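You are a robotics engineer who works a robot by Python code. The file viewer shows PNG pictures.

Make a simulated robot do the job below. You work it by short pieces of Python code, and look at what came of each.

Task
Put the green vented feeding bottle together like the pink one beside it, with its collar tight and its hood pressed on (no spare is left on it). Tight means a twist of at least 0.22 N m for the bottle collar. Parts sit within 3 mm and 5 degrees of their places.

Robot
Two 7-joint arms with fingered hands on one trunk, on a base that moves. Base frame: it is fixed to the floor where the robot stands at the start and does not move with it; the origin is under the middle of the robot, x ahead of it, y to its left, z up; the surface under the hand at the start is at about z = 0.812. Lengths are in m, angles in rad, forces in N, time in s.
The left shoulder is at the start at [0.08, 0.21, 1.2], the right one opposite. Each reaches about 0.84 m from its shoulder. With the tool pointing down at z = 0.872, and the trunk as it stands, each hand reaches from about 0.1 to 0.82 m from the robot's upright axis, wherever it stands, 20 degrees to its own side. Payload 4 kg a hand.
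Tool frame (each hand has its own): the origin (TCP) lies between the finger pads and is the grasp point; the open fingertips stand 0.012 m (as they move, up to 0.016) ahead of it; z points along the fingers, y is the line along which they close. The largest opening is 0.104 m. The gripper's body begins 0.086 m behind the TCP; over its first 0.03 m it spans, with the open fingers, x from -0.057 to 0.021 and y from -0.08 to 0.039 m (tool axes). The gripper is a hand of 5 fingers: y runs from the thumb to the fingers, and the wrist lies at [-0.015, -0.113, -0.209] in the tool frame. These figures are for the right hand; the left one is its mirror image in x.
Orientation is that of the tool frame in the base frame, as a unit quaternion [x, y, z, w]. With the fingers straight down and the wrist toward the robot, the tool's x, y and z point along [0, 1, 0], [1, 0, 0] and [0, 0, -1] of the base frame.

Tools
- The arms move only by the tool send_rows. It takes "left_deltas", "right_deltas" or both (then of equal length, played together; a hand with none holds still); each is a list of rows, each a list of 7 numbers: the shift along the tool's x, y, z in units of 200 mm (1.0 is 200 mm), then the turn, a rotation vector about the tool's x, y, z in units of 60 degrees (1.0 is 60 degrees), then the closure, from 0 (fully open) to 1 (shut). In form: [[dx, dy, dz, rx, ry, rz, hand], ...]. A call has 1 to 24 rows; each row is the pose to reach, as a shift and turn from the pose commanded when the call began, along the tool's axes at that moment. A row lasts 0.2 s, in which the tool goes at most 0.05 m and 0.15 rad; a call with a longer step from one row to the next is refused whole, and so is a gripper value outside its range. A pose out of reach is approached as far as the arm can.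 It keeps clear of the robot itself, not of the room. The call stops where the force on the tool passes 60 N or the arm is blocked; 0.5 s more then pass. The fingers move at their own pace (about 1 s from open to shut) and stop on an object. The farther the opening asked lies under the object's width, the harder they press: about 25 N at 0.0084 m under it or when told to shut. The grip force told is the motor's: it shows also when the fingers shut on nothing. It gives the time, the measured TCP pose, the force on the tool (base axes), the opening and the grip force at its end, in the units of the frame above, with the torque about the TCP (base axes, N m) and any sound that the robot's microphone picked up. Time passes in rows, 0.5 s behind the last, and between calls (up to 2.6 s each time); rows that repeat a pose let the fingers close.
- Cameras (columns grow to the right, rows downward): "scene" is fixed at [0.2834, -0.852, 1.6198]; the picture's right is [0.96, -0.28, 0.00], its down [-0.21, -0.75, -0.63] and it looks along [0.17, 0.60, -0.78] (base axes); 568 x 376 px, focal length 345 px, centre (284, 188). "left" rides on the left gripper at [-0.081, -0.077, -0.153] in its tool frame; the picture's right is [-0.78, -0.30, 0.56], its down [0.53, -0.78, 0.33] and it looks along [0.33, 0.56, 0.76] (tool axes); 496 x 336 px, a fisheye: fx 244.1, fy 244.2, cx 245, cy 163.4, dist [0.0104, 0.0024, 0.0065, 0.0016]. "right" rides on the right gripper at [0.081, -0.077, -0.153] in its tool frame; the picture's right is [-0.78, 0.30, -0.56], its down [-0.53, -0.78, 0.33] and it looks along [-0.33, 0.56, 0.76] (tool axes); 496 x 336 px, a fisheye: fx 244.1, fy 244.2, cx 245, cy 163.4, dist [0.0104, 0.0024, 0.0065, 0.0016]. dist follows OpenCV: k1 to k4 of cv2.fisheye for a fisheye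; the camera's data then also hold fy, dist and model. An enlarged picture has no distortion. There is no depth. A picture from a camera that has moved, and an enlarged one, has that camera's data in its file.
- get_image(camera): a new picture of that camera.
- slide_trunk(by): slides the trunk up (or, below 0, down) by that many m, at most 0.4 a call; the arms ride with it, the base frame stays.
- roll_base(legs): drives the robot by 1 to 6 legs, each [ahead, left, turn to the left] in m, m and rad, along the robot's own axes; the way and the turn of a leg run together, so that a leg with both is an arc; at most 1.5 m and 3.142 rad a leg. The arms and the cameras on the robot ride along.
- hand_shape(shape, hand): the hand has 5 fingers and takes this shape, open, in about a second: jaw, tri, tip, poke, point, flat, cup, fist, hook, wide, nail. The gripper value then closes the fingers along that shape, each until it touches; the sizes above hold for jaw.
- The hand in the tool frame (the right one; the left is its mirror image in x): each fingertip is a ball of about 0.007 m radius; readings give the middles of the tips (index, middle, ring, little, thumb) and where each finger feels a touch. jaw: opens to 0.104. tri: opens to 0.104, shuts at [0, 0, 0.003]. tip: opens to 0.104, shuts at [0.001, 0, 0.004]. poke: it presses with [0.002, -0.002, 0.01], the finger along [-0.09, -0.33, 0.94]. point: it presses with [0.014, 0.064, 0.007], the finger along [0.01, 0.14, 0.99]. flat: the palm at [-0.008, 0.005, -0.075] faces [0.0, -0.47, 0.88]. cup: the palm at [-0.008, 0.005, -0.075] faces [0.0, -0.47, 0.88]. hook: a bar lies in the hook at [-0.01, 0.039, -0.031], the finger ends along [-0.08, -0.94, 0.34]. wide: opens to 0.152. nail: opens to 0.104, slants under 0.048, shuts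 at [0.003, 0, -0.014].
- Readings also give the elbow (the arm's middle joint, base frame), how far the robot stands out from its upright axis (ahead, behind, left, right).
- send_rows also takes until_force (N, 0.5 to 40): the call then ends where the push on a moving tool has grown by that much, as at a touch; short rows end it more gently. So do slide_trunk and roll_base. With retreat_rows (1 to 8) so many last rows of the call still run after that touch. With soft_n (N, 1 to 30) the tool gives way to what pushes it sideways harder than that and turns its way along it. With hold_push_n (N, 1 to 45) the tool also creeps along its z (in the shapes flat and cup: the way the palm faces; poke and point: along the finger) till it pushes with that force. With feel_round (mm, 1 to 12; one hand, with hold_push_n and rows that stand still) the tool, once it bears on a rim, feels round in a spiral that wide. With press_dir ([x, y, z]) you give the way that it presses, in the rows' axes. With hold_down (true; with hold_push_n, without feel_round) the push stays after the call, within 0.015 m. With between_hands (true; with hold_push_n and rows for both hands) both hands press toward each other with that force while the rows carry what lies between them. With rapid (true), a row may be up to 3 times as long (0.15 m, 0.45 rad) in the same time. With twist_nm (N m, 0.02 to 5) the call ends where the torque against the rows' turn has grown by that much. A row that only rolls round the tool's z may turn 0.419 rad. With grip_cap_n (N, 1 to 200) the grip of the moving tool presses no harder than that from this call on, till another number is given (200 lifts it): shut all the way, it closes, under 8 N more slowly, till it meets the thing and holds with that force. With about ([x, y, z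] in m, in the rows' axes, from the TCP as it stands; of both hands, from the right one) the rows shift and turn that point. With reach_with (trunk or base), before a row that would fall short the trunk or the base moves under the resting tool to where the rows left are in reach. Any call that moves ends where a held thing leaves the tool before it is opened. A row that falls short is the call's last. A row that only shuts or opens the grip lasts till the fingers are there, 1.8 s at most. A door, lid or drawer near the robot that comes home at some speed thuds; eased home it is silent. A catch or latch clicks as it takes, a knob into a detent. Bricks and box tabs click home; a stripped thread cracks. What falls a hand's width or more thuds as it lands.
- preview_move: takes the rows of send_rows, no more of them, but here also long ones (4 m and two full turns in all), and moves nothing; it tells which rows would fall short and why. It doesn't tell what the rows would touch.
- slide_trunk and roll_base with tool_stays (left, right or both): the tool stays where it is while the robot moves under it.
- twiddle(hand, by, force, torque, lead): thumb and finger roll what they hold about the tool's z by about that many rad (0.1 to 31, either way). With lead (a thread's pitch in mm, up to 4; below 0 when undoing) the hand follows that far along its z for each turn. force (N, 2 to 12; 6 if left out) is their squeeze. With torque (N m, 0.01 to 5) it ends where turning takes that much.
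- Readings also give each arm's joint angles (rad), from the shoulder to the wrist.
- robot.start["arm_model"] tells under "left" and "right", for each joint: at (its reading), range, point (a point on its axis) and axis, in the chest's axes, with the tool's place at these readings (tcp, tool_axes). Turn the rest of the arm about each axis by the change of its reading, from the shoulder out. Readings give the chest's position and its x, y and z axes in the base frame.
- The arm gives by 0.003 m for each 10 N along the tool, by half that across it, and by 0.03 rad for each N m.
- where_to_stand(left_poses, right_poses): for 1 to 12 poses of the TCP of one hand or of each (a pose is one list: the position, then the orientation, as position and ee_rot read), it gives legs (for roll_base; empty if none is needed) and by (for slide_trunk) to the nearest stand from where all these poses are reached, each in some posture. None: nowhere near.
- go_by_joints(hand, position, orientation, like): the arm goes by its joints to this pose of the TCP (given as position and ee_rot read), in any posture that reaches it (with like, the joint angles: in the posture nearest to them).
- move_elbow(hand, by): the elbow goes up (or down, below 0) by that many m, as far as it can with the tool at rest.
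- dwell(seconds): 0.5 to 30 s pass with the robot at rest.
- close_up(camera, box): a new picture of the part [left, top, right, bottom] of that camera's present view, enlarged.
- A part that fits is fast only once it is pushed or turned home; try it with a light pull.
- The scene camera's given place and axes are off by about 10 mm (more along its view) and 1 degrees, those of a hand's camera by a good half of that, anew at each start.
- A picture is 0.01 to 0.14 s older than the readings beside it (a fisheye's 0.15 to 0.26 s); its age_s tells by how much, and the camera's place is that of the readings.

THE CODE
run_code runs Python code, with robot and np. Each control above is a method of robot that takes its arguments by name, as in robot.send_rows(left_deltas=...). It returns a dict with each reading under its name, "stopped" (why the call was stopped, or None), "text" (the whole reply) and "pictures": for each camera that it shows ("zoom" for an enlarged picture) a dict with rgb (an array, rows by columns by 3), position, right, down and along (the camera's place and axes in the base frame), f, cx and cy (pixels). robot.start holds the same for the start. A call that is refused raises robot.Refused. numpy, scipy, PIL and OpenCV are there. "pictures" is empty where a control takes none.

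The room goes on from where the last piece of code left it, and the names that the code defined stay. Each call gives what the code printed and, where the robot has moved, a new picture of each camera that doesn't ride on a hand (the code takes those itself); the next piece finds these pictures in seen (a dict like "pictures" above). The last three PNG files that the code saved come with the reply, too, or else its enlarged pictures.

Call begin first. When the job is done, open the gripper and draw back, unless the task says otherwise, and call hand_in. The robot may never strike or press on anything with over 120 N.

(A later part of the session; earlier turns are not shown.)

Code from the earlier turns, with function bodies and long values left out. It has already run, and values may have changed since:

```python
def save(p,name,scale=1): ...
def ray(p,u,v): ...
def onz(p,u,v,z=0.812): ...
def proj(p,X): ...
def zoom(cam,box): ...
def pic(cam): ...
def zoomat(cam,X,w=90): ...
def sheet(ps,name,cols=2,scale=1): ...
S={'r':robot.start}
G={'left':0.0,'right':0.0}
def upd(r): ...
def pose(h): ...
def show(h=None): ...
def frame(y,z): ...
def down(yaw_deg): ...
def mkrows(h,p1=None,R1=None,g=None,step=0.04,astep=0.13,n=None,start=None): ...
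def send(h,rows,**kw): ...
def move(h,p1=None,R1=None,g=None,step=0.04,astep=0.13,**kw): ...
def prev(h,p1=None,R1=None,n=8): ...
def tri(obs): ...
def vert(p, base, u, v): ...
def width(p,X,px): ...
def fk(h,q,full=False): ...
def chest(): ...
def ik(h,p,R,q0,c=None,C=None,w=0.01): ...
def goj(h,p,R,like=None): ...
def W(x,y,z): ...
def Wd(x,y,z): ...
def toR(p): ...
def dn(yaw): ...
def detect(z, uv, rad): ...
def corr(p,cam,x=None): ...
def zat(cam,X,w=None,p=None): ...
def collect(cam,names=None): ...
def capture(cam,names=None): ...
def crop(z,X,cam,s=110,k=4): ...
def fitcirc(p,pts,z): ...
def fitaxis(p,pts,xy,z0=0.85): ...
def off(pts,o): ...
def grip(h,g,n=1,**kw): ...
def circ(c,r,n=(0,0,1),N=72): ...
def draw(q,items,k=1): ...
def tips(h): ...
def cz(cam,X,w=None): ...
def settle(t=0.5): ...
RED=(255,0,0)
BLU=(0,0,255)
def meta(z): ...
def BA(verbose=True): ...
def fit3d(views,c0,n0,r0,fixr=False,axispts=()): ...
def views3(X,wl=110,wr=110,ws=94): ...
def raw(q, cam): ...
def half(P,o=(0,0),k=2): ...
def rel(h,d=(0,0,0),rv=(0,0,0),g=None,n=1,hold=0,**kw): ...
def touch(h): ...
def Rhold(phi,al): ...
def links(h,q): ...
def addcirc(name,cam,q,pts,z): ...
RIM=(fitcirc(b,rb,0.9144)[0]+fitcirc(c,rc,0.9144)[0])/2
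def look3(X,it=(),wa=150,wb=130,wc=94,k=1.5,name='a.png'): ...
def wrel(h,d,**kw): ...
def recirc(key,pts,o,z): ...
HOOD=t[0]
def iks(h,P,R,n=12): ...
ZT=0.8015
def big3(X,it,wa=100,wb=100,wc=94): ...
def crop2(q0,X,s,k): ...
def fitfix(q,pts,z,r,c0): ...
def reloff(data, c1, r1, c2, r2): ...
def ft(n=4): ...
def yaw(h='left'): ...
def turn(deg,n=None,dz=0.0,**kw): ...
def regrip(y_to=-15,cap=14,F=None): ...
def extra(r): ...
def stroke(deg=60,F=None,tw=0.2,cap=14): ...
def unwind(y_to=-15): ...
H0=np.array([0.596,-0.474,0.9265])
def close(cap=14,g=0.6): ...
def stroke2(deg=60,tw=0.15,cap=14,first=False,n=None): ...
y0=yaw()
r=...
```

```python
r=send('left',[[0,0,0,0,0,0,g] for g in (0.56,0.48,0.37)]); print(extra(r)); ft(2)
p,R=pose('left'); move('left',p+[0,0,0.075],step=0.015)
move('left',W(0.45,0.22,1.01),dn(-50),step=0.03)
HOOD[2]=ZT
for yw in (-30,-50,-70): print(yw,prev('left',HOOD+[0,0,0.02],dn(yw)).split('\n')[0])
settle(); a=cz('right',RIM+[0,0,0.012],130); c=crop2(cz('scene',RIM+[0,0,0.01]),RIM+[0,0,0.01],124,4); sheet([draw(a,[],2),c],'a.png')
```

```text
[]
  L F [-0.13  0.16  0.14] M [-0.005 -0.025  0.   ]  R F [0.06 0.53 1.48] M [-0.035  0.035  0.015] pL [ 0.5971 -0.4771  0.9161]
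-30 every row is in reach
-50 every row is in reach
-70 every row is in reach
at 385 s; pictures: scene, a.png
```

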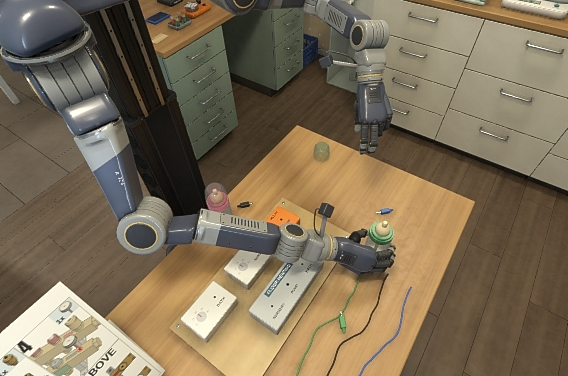

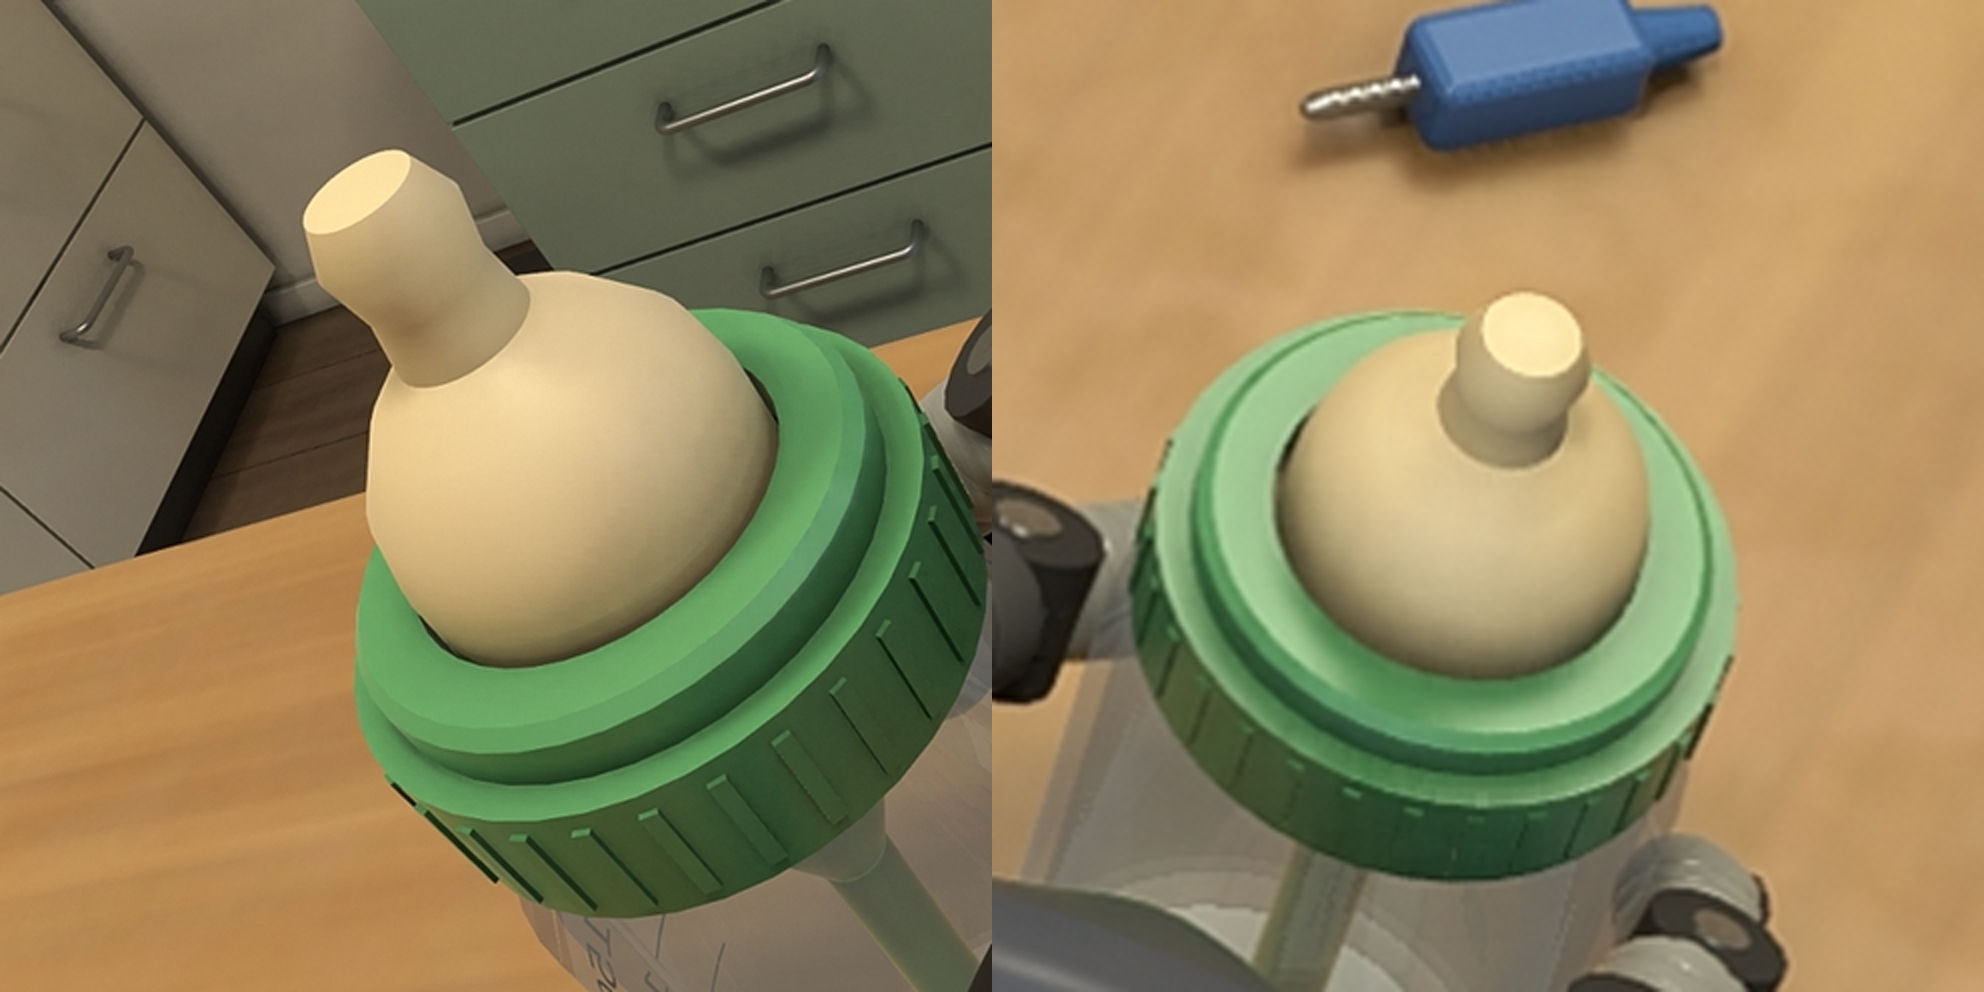

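```python
ha=half([(425,622),(455,655),(510,667),(580,655),(650,620),(715,560),(765,485),(778,425),(768,390),(745,368)])
hc=off([(1315,405),(1282,460),(1276,510),(1295,580),(1350,642),(1420,673),(1490,681),(1570,660),(1625,610),(1650,540)],(992,0))
cs=[]
for q,h_ in ((a,ha),(c,hc)):
    k,e=fitfix(q,h_,0.9245,0.0173,H0); cs.append((q,*proj(q,k)[0])); print(k,e)
Hc,e=tri(cs); print('hole',Hc,e)
Nt,e=tri([(a,357/2,192/2),(c,1532-992,334)]); print('nip',Nt,e,'diff',Nt-Hc)
Rd=dn(-45)
move('left',HOOD+[0,0,0.15],Rd,g=0.25,step=0.03); move('left',HOOD+[0,0,0.085],Rd,step=0.02); settle(); show('left')
b=cz('left',HOOD+[0,0,0.025],110); c2=crop2(cz('scene',HOOD+[0,0,0.025]),HOOD+[0,0,0.025],100,4)
it=[(circ(HOOD,0.0279),RED),(circ(HOOD+[0,0,0.047],0.0173),RED)]
sheet([draw(b,it,2),draw(c2,it)],'b.png')
```

```text
[ 0.5931 -0.4791  0.9245] 0.00037406452450675087
[ 0.5937 -0.4774  0.9245] 0.0008173525453660235
hole [ 0.5927 -0.4785  0.9254] [0.0007 0.0007]
nip [ 0.593  -0.4792  0.9593] [0.0007 0.0007] diff [ 0.0003 -0.0007  0.0339]
left p [ 0.5848 -0.0966  0.8896] y [-0.088 -0.996  0.002] z [-0.004 -0.002 -1.   ] F [-0.1, -1.3, -0.4] M [-0.04, -0.01, 0.02] gap 0.0795 gf 0.1 q [1.803, 1.372, -2.316, 1.95, 1.606, -0.45, -0.852] elb [0.5439, 0.2675, 1.2529]
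at 389 s; pictures: scene, b.png
```

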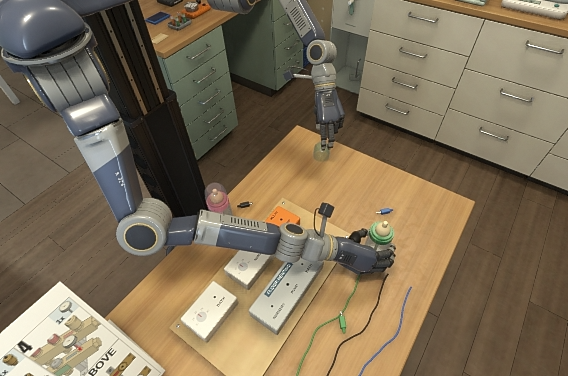

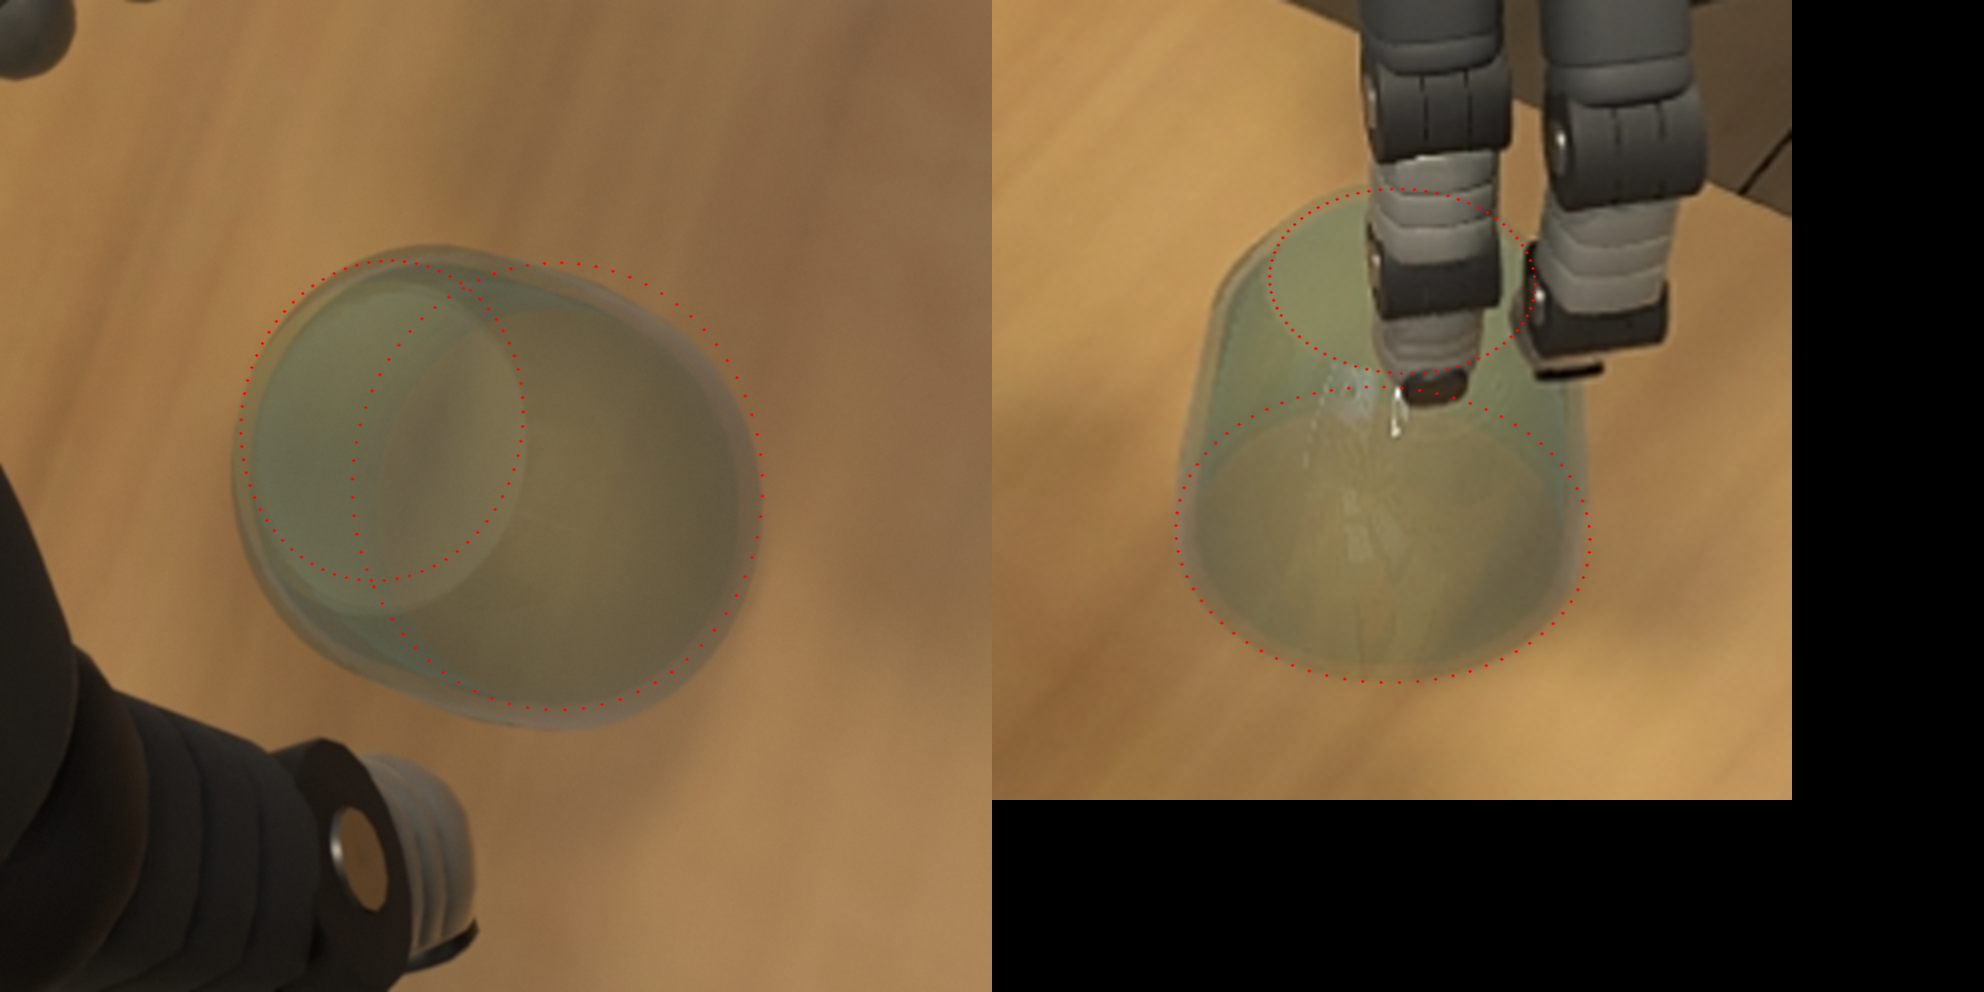

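```python
k,e=fitfix(b,half([(620,290),(700,340),(750,420),(764,510),(745,610),(690,688),(620,723),(560,731)]),ZT,0.0279,HOOD); print(k,e)
k2_,r2,e=fitcirc(b,half([(250,450),(275,350),(330,298),(400,282),(480,310),(522,380),(527,450),(495,550),(440,600),(375,615),(305,590),(262,530)]),ZT+0.046); print(k2_,r2,e)
p,R=pose('left'); d=R.inv().apply(k-p); print(d)
rel('left',[d[0],d[1]-0.001,0.02],n=3)
p,R=pose('left'); r=rel('left',[0,0,p[2]-ZT-0.021],n=8,until_force=2); print(r['stopped']); settle(); show('left')
p,R=pose('left')
b=cz('left',HOOD+[0,0,0.025],140); c2=crop2(cz('scene',HOOD+[0,0,0.025]),HOOD+[0,0,0.025],100,4)
ax=p+R.apply([0,0.001,0])
it=[(circ(np.r_[ax[:2],ZT],0.0279),RED),(circ(np.r_[ax[:2],ZT+0.046],0.0175),RED)]
sheet([draw(b,it,2),draw(c2,it)],'b.png')
```

```text
[ 0.5878 -0.0942  0.8015] 0.00041657198932118153
[ 0.5879 -0.0941  0.8475] 0.017641598577314007 0.0007881061612976213
[ 0.0031 -0.0028  0.0881]
None
left p [ 0.5871 -0.0928  0.8213] y [-0.088 -0.996  0.002] z [-0.004 -0.002 -1.   ] F [0.3, 0.2, 0.5] M [0.02, 0.0, 0.01] gap 0.0795 gf 0.0 q [1.805, 1.19, -2.395, 1.744, 1.632, -0.414, -1.04] elb [0.5403, 0.2563, 1.2041]
at 392 s; pictures: scene, b.png
```

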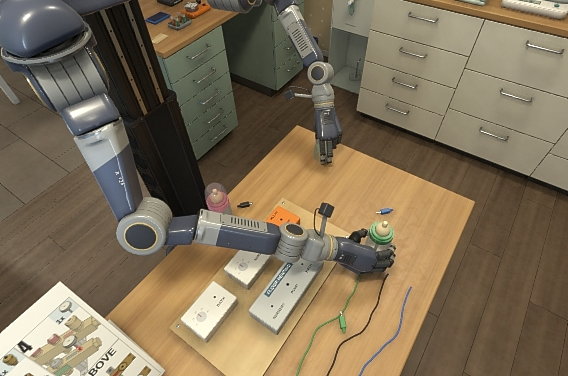

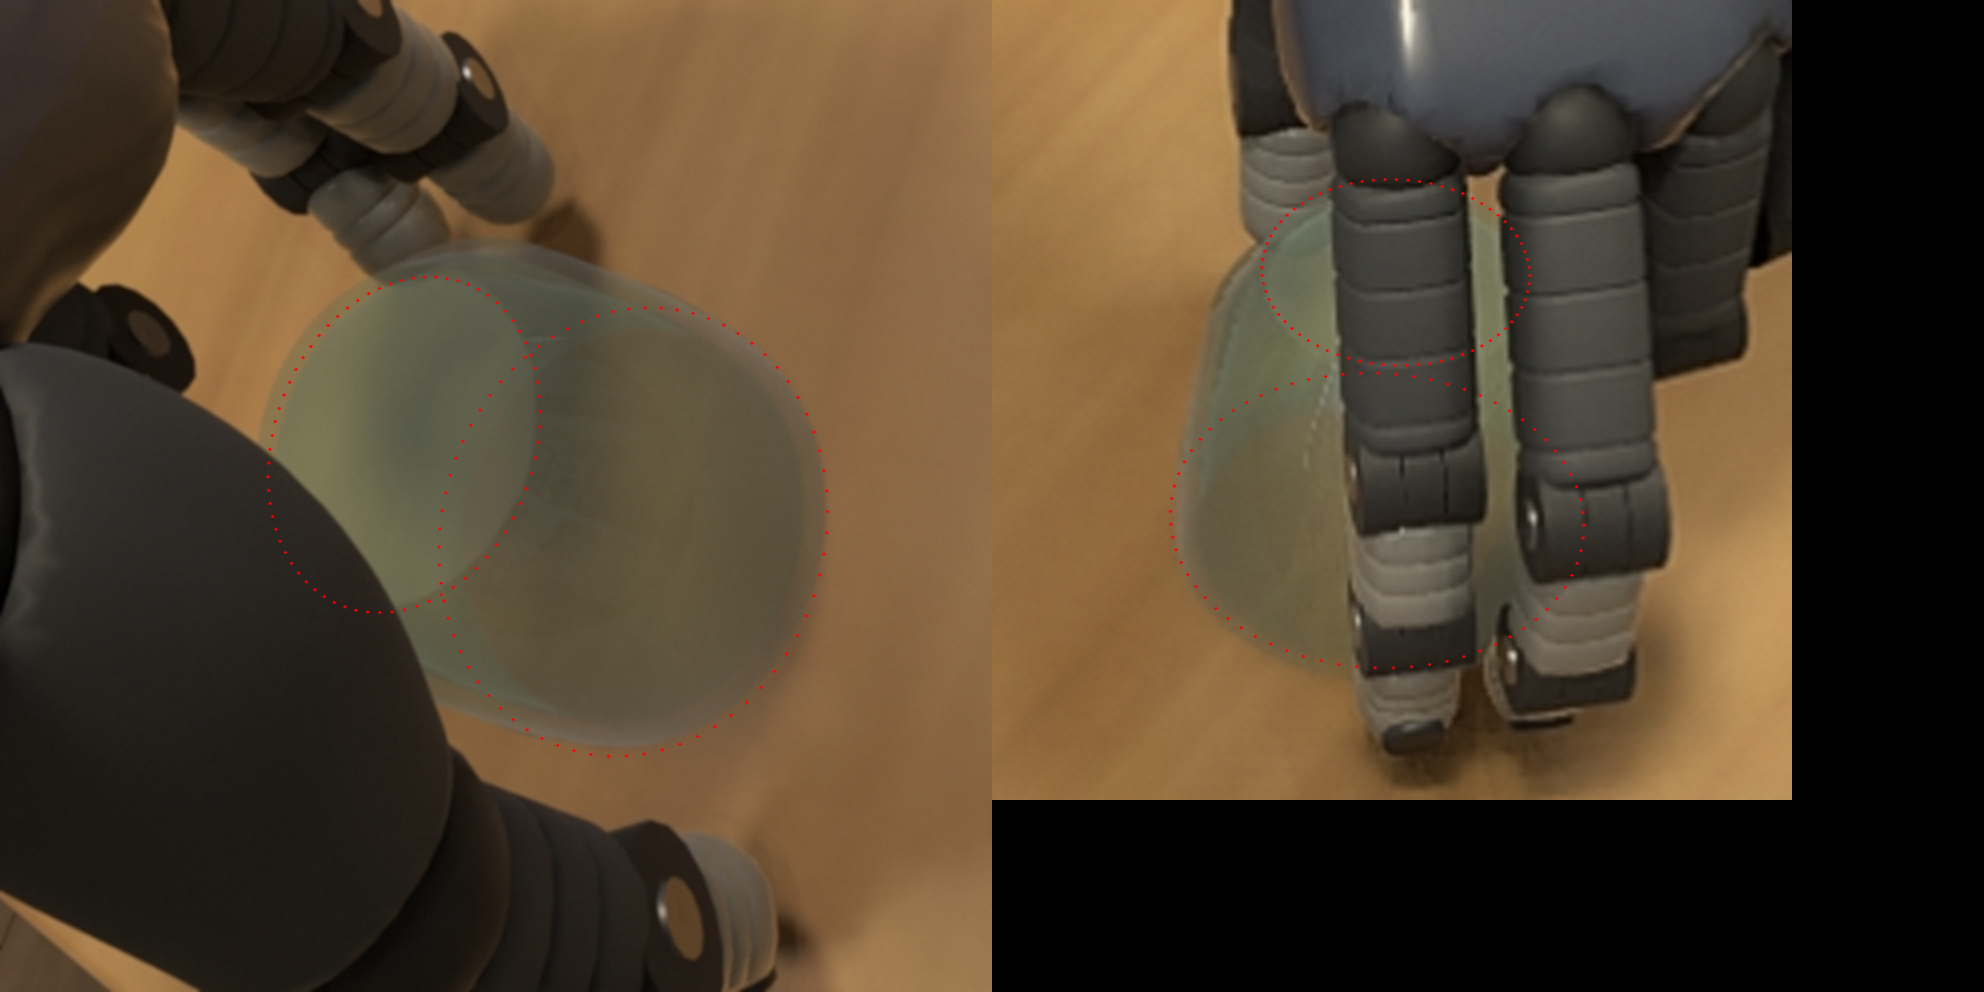

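```python
rel('left',[0,0.0005,0],g=0.38,hold=1)
send('left',[[0,0,0,0,0,0,g] for g in (0.44,0.48,0.53,0.6,0.6)],grip_cap_n=7); 
send('left',[[0,0,0,0,0,0,0.62]]*2,grip_cap_n=14); settle(); show('left'); print(touch('left'),S['r']['left_mean force'])
p,R=pose('left'); HZ=p[2]-ZT; print(HZ)
move('left',p+[0,0,0.02],step=0.006); settle(); print(touch('left'),S['r']['left_finger_gap'])
assert touch('left') is not None and S['r']['left_finger_gap']>0.04
move('left',p+[0,0,0.12]+Wd(0.02,0,0),step=0.025)
move('left',W(0.45,0.2,1.02),dn(-35),step=0.025)
Rc=dn(-20); AX=np.array([0.594,-0.478,0])
move('left',AX+[0,0,1.02],Rc,step=0.025)
move('left',AX+[0,0,0.985],Rc,step=0.012); settle(); show(); print(touch('left'))
p,R=pose('left'); Hb=p+R.apply([0,0.001,HZ])
a,b,c=big3(AX+[0,0,0.958],[(circ(Hc,0.0173),RED),(circ(Hb,0.0279),BLU)],170,130)
```

```text
left p [ 0.5874 -0.0946  0.8212] y [-0.088 -0.996  0.002] z [-0.004 -0.002 -1.   ] F [0.0, 0.5, 0.2] M [0.0, -0.03, 0.02] gap 0.0455 gf 14.1 q [1.801, 1.19, -2.395, 1.745, 1.628, -0.414, -1.035] elb [0.5404, 0.2533, 1.2018]
[[-0.0078, 0.0258, 0.0053], [0.009, 0.0256, 0.0047], None, None, [-0.0008, -0.0262, 0.004]] [0.29, -0.35, 0.23]
0.01970000000000005
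[[-0.0084, 0.0254, 0.0046], [0.0079, 0.025, 0.0046], None, None, [-0.001, -0.0264, 0.0042]] 0.0455
left p [ 0.5936 -0.4779  0.9834] y [ 0.347 -0.938  0.002] z [-0.002 -0.002 -1.   ] F [0.0, 0.1, 0.6] M [-0.01, 0.05, 0.0] gap 0.0451 gf 13.5 q [0.452, 1.424, -1.785, 1.382, 0.974, -0.838, 0.852] elb [0.6587, -0.0841, 1.2596]
right p [ 0.6    -0.4728  0.8696] y [ 0.467 -0.884  0.003] z [ 0.787  0.414 -0.457] F [-0.1, 0.2, 1.3] M [-0.04, 0.03, 0.03] gap 0.046 gf 18.6 q [0.305, 0.504, -1.107, 0.951, 1.63, -0.08, 0.084] elb [0.0925, -0.3856, 1.0345]
[[-0.0079, 0.0258, 0.0049], [0.0078, 0.0247, 0.004], None, None, [-0.0012, -0.0269, 0.0044]]
at 407 s; pictures: scene, a.png, b.png
```

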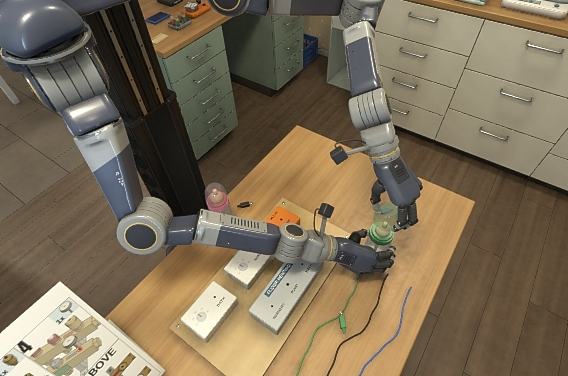

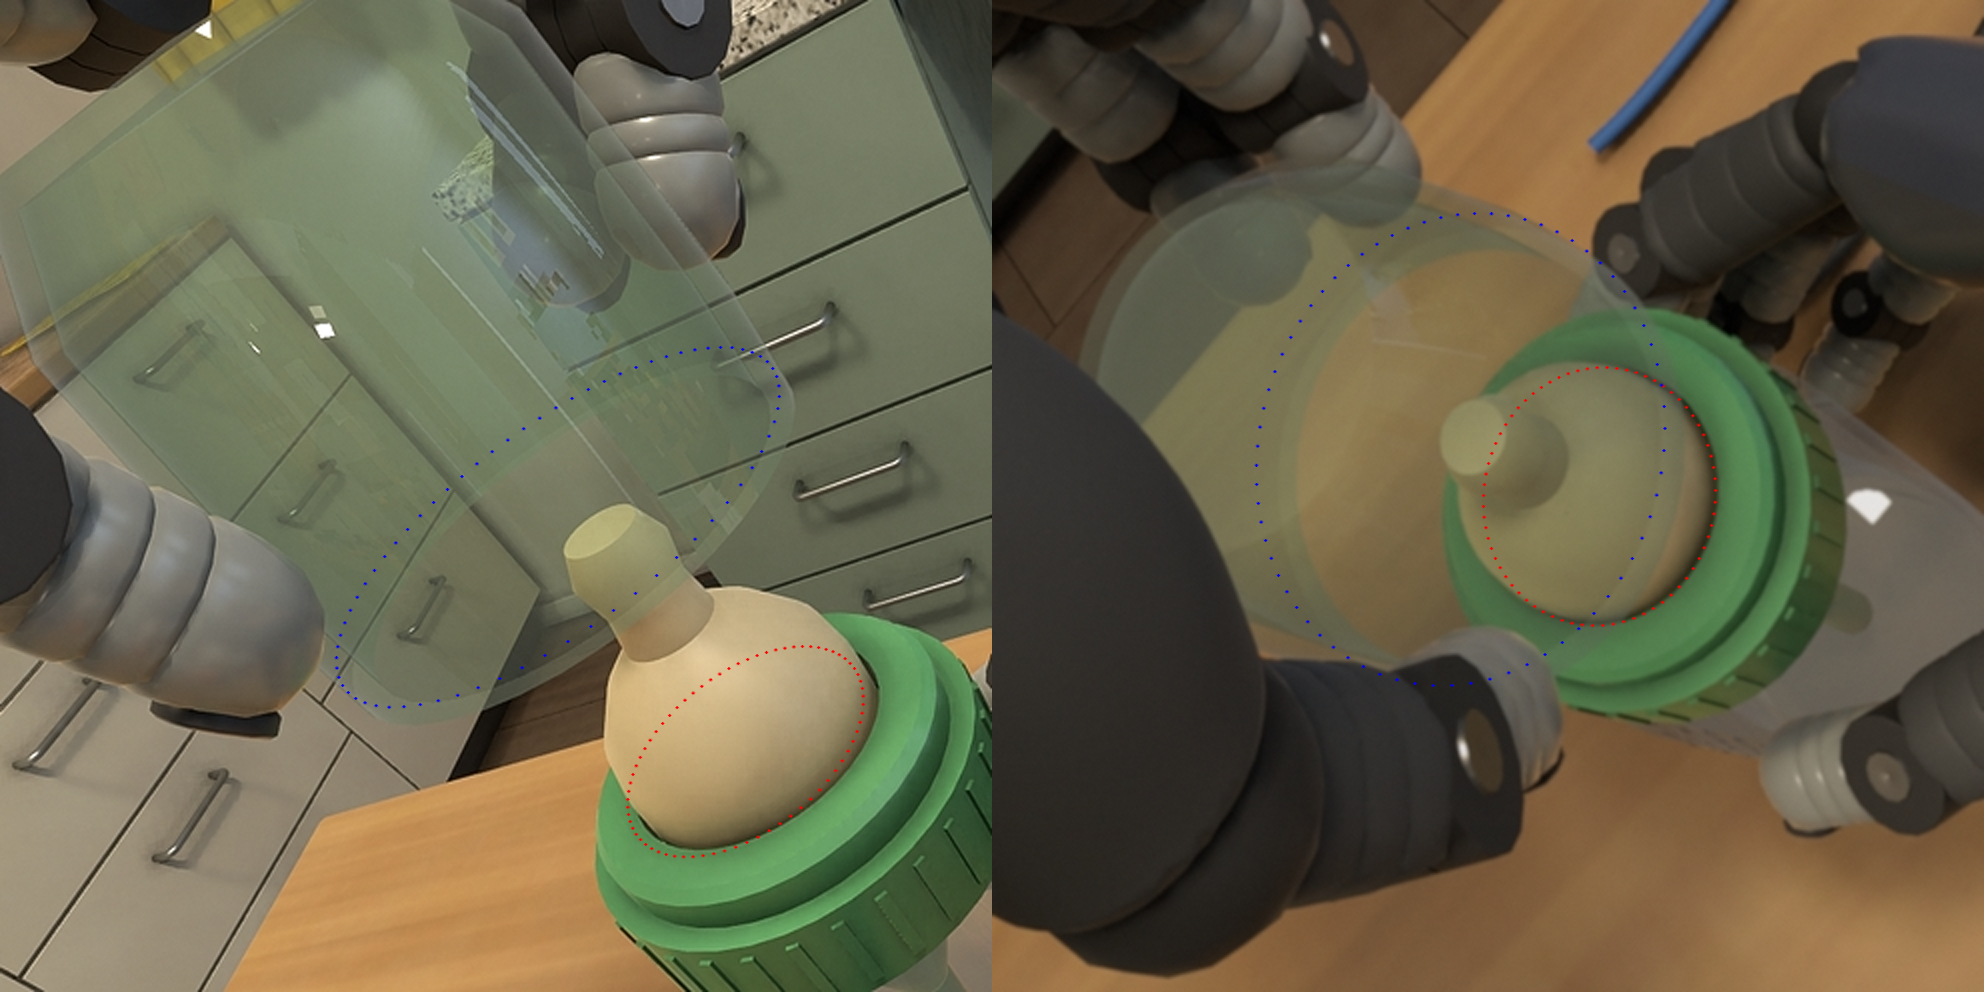

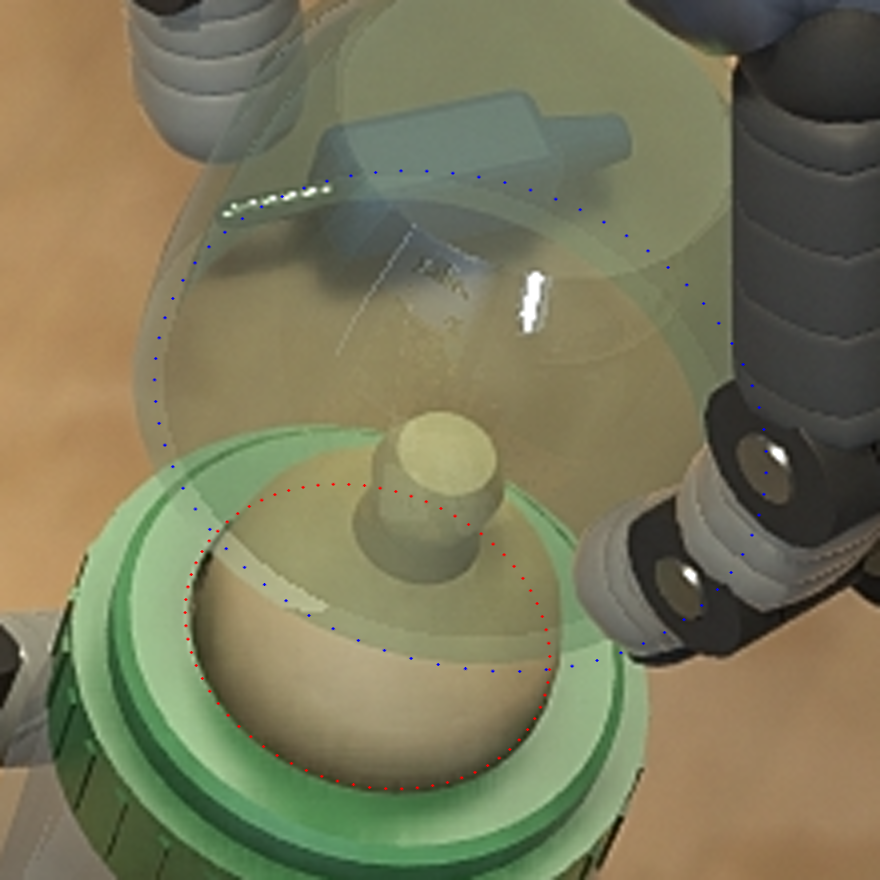

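```python
p,R=pose('left'); r=rel('left',[0,0,p[2]-HZ-0.931],n=10,until_force=2); print(r['stopped']); settle(); show('left')
p,R=pose('left'); Hb=p+R.apply([0,0.001,HZ])
a,b,c=big3(AX+[0,0,0.93],[(circ(Hc,0.0173,N=24),RED),(circ(Hb,0.0279,N=24),BLU)],140,120)
```

```text
None
left p [ 0.5937 -0.478   0.9524] y [ 0.347 -0.938  0.002] z [-0.002 -0.002 -1.   ] F [0.5, 0.0, 0.7] M [-0.04, 0.01, 0.02] gap 0.0451 gf 14.3 q [0.44, 1.356, -1.81, 1.337, 0.909, -0.796, 0.862] elb [0.655, -0.085, 1.2426]
at 410 s; pictures: scene, a.png, b.png
```

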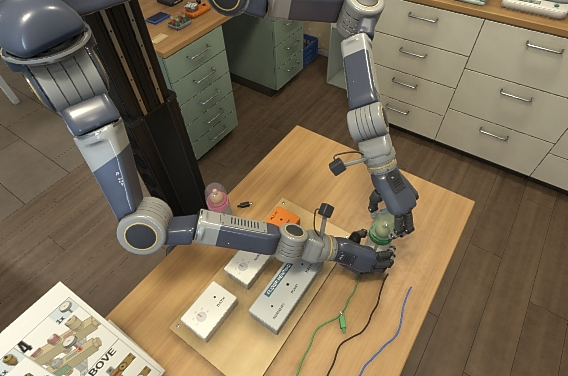

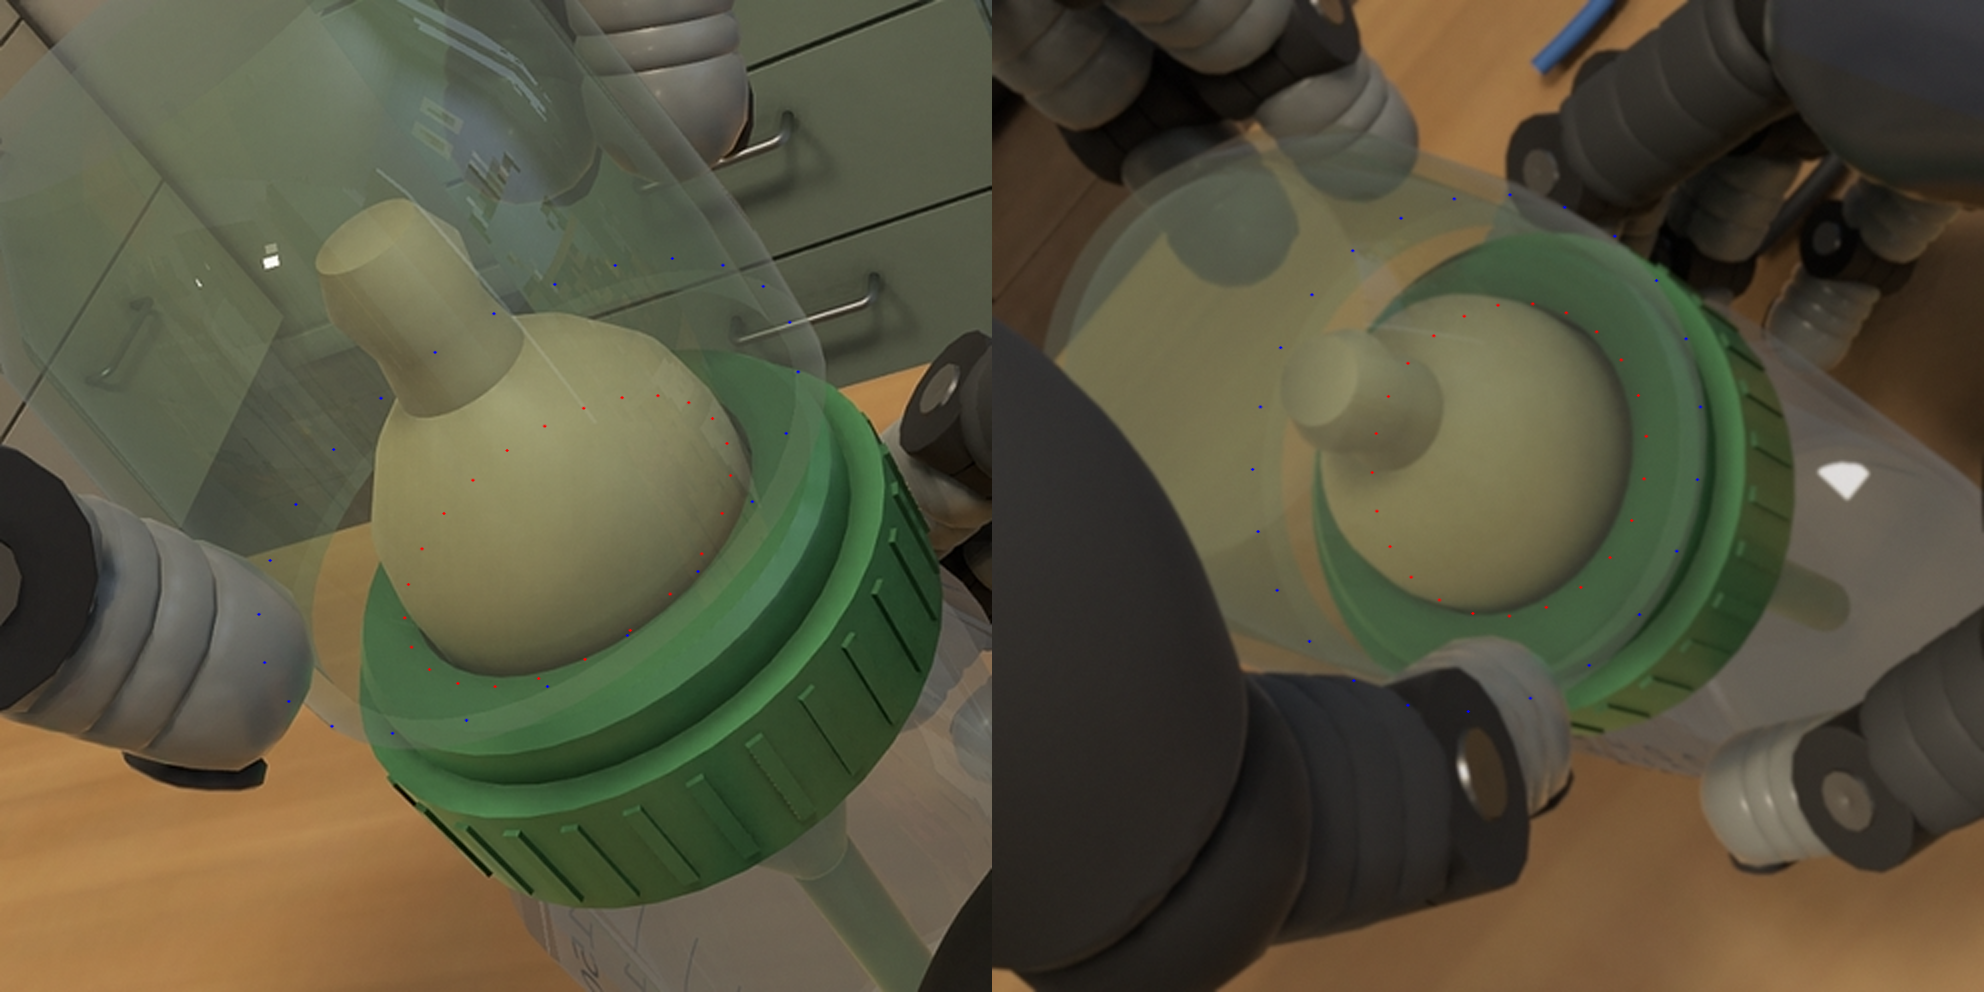

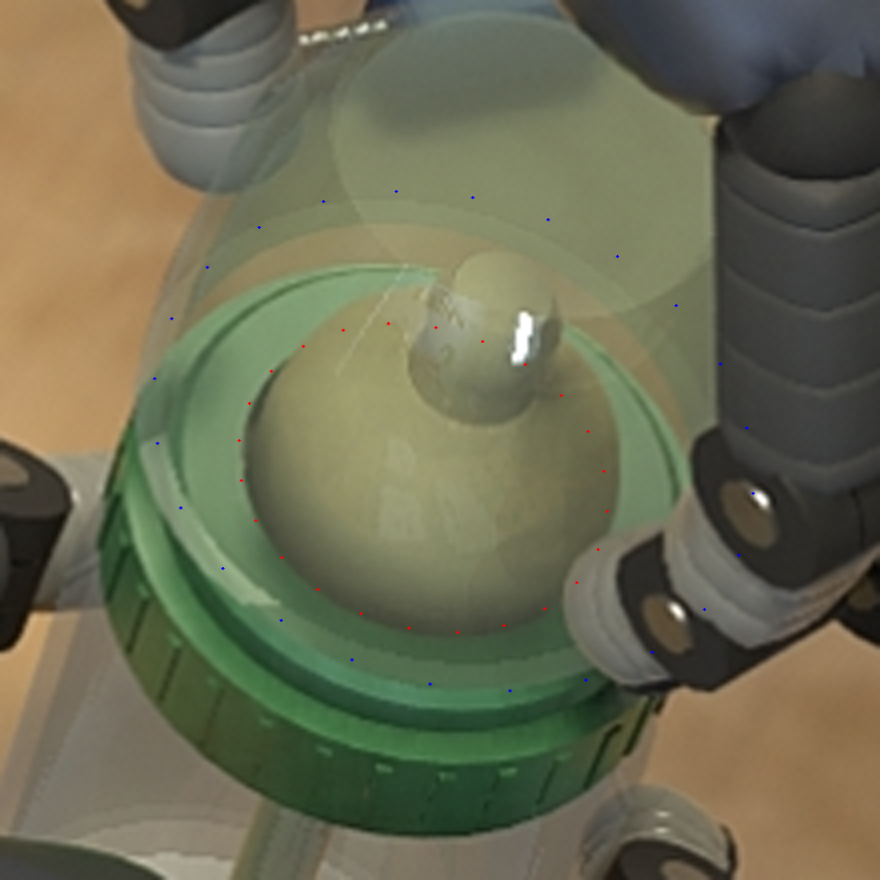

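```python
ma=half([(312,620),(322,560),(360,485),(720,272),(775,295),(798,360),(790,440),(750,520),(690,590),(610,655),(520,705),(430,720),(360,705),(325,670)])
mb=half([(1283,480),(1300,370),(1350,290),(1420,240),(1490,224),(1570,240),(1640,295),(1678,380),(1680,470),(1650,570),(1590,650),(1300,580),(1340,650)],(992,0))
mc=[(165,430),(175,350),(215,290),(290,242),(400,224),(500,245),(600,305),(670,390),(690,450),(560,658),(470,663),(380,645),(280,600),(200,515)]
ha=half([(420,630),(455,665),(510,677),(580,663),(650,625),(705,570),(745,500),(752,455),(742,420),(720,400)])
hb_=half([(1550,305),(1605,350),(1632,430),(1622,510),(1580,575),(1520,608),(1460,612),(1400,590)],(992,0))
hc=[(275,370),(247,420),(246,480),(275,545),(330,595),(400,627),(470,634),(540,615)]
f=fit3d([(a,ma),(b,mb),(c,mc)],Hb,[0,0,1],0.025); print(f[:3],np.abs(f[3]).max())
print(fit3d([(a,ma)],Hb,[0,0,1],f[2],fixr=True)[:2],fit3d([(a,ha)],Hc,[0,0,1],0.0173,fixr=True)[:2])
x=reloff([(a,ma,ha),(b,mb,hb_),(c,mc,hc)],f[0],f[2],Hc,0.0173)
top,e=tri([(c,533,162),(b,(1240-992)/2,335/2)]); print(top-f[0],e)
```

```text
(array([ 0.5927, -0.479 ,  0.9316]), array([0.0119, 0.0398, 0.9991]), np.float64(0.025277290819304046)) 2.3351379300585715
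(array([ 0.5894, -0.4798,  0.9333]), array([0.0167, 0.0427, 0.9989])) (array([ 0.5907, -0.4799,  0.9266]), array([-0.0365, -0.0127,  0.9993]))
  view [-0.  -0.3  6.2] lower [ 0.5914 -0.4801  0.9254] 1.44 0.6
  view [-0.6  0.5  6.2] lower [ 0.5943 -0.4788  0.9254] 0.82 1.08
  view [-0.7  0.4  6.2] lower [ 0.593  -0.4787  0.9254] 1.36 0.17
offset mm [-0.8148  0.2433  6.5909] res [ 0.   0.3 -0.1 -0.  -0.4  0.1  0.   0.   0. ]
[-0.0014 -0.0002  0.0475] [0.001 0.001]
at 410 s; pictures: none, as the robot has not moved
```

```python
wrel('left',[0.0007,-0.0002,0],hold=1); z0=pose('left')[0][2]
r=rel('left',[0,0,0.016],n=16,until_force=4); print(r['stopped'],extra(r)); ft(2); print(z0-pose('left')[0][2],touch('left'))
a,b,c=big3(AX+[0,0,0.93],[],140,120)
```

```text
stopped in row 15 (left hand): the force on the tool changed by as much as was asked; the commanded pose now lies on the row's line, as far along as the tool got ['heard: snap', "stopped in row 15 (left hand): the force on the tool changed by as much as was asked; the commanded pose now lies on the row's line, as far along as the tool got"]
  L F [-0.33  1.1   0.62] M [ 0.1    0.015 -0.035]  R F [ 0.54 -0.9   0.3 ] M [-0.035  0.     0.05 ] pL [ 0.5939 -0.4782  0.94  ]
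0.012400000000000078 [[-0.0076, 0.0263, 0.0058], [0.0082, 0.0247, 0.0038], None, None, [0.0001, -0.0263, 0.004]]
at 415 s; pictures: scene, a.png, b.png
```

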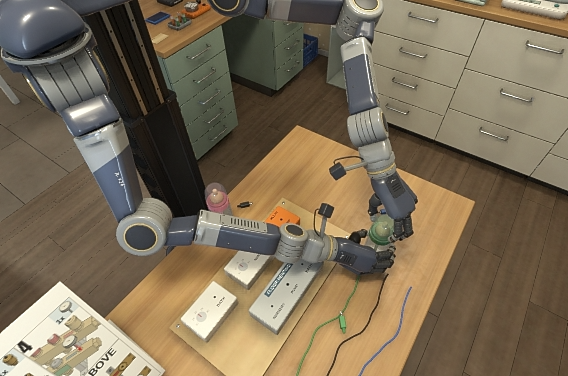

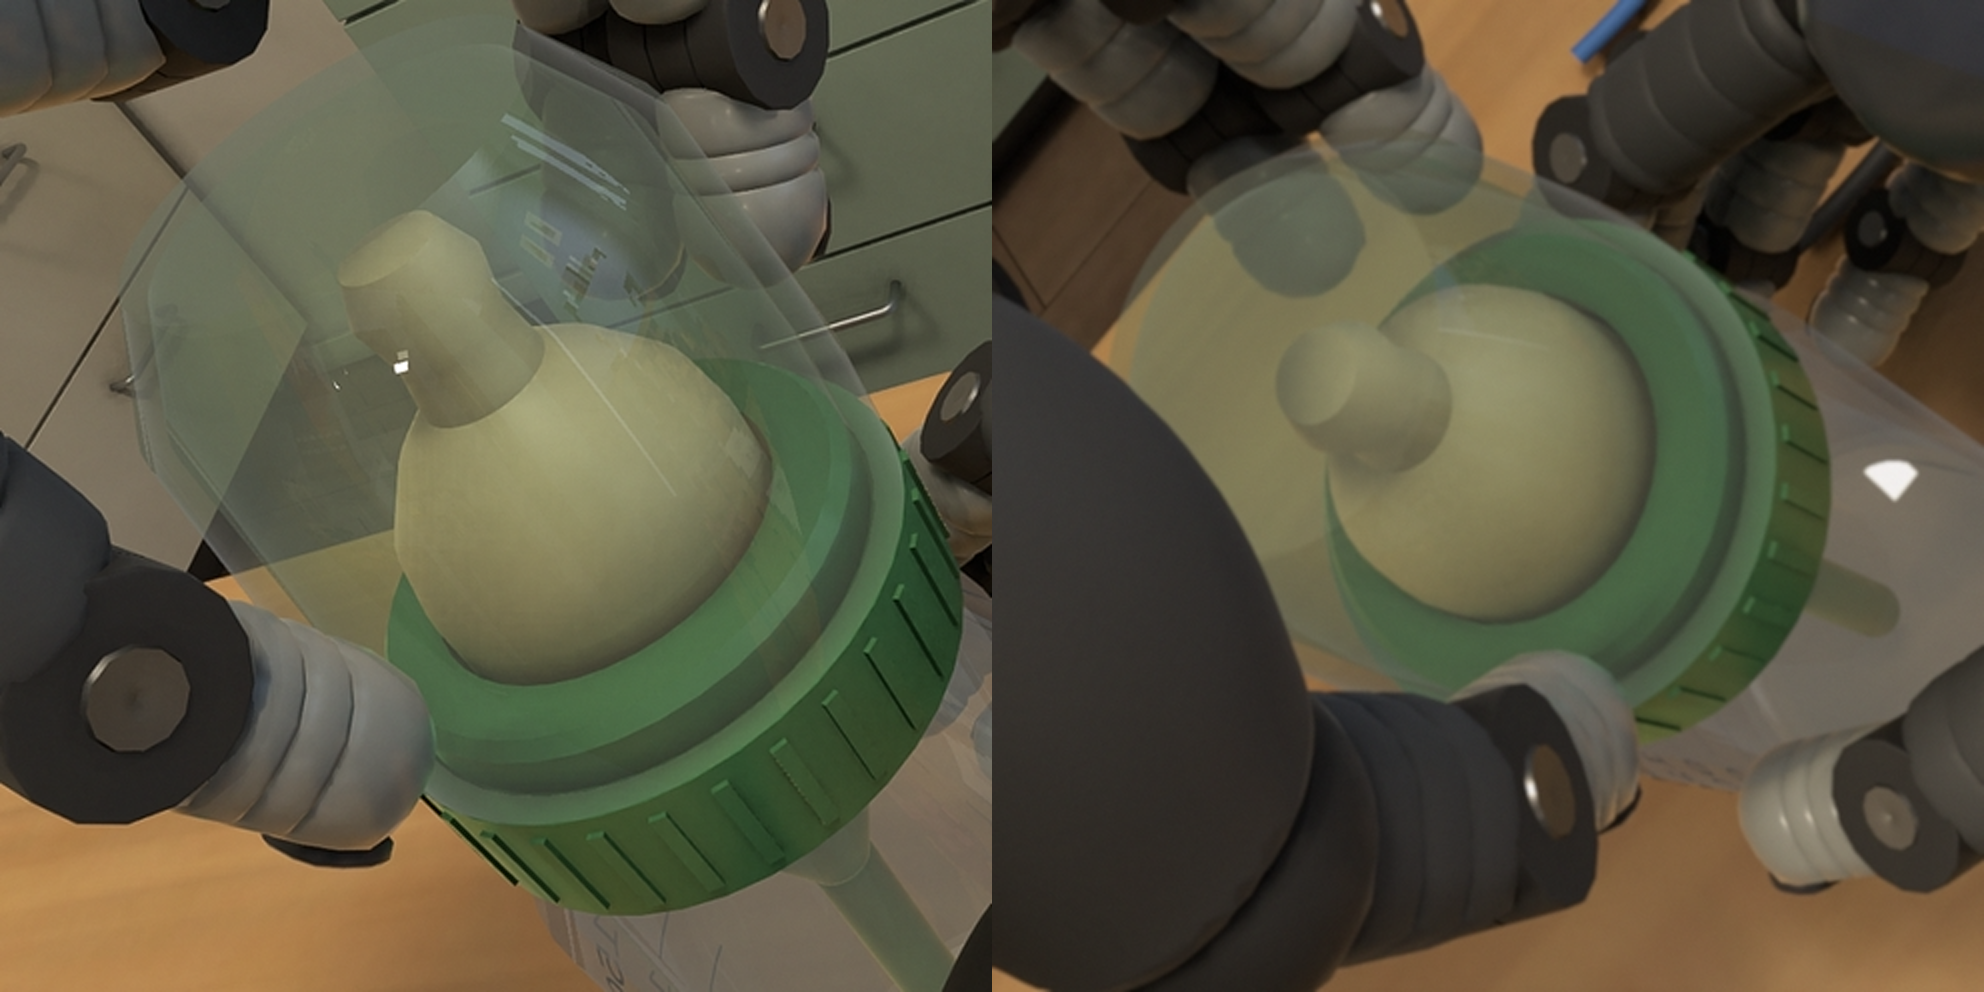

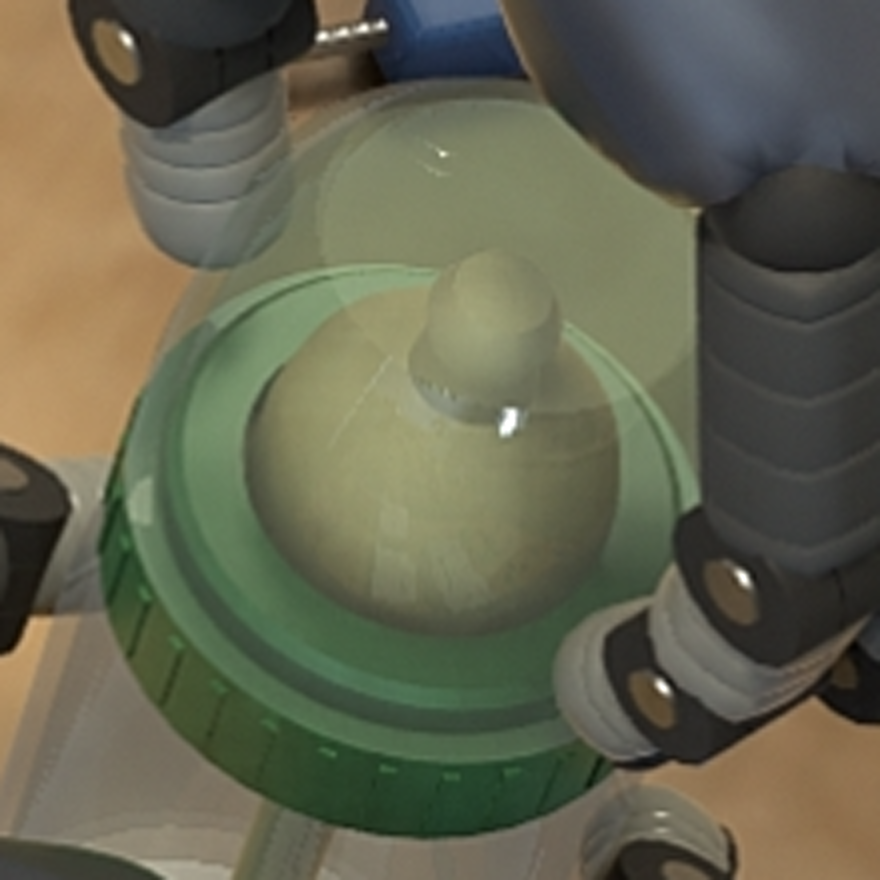

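```python
z0=pose('left')[0][2]
r=send('left',[[0,0,0,0,0,0,G['left']]]*8,hold_push_n=10); print(extra(r),r['left_ft_force'],z0-pose('left')[0][2]); ft(1)
p,R=pose('left')
# relieve the push
for i in range(6):
    r=rel('left',[0,0,-0.0008],hold=2); print(extra(r),r['left_mean force'],r['right_mean force'],pose('left')[0][2])
    if r['left_mean force'][2]<-1.2: break
a,b,c=look3(AX+[0,0,0.93],wa=140,wb=120)
```

```text
[] [-0.8, 2.8, 9.1] 0.0004999999999999449
  L F [-0.48  2.87  9.5 ] M [0.08 0.06 0.  ]  R F [ 0.42 -1.38 -0.05] M [-0.09  0.06  0.03] pL [ 0.5934 -0.479   0.9395]
[] [-0.41, 2.15, 9.71] [0.71, -2.34, 0.47] 0.9396
[] [-0.1, 2.17, 7.9] [0.36, -1.71, 0.35] 0.9397
[] [-0.3, 1.82, 7.65] [0.39, -1.27, 0.03] 0.9397
[] [-0.18, 2.07, 5.89] [0.6, -2.51, 0.06] 0.9405
[] [0.3, 1.35, 5.01] [-0.21, -1.56, 0.25] 0.9407
[] [0.12, 1.23, 3.92] [-0.04, -2.22, -0.2] 0.9408
at 422 s; pictures: scene, a.png
```

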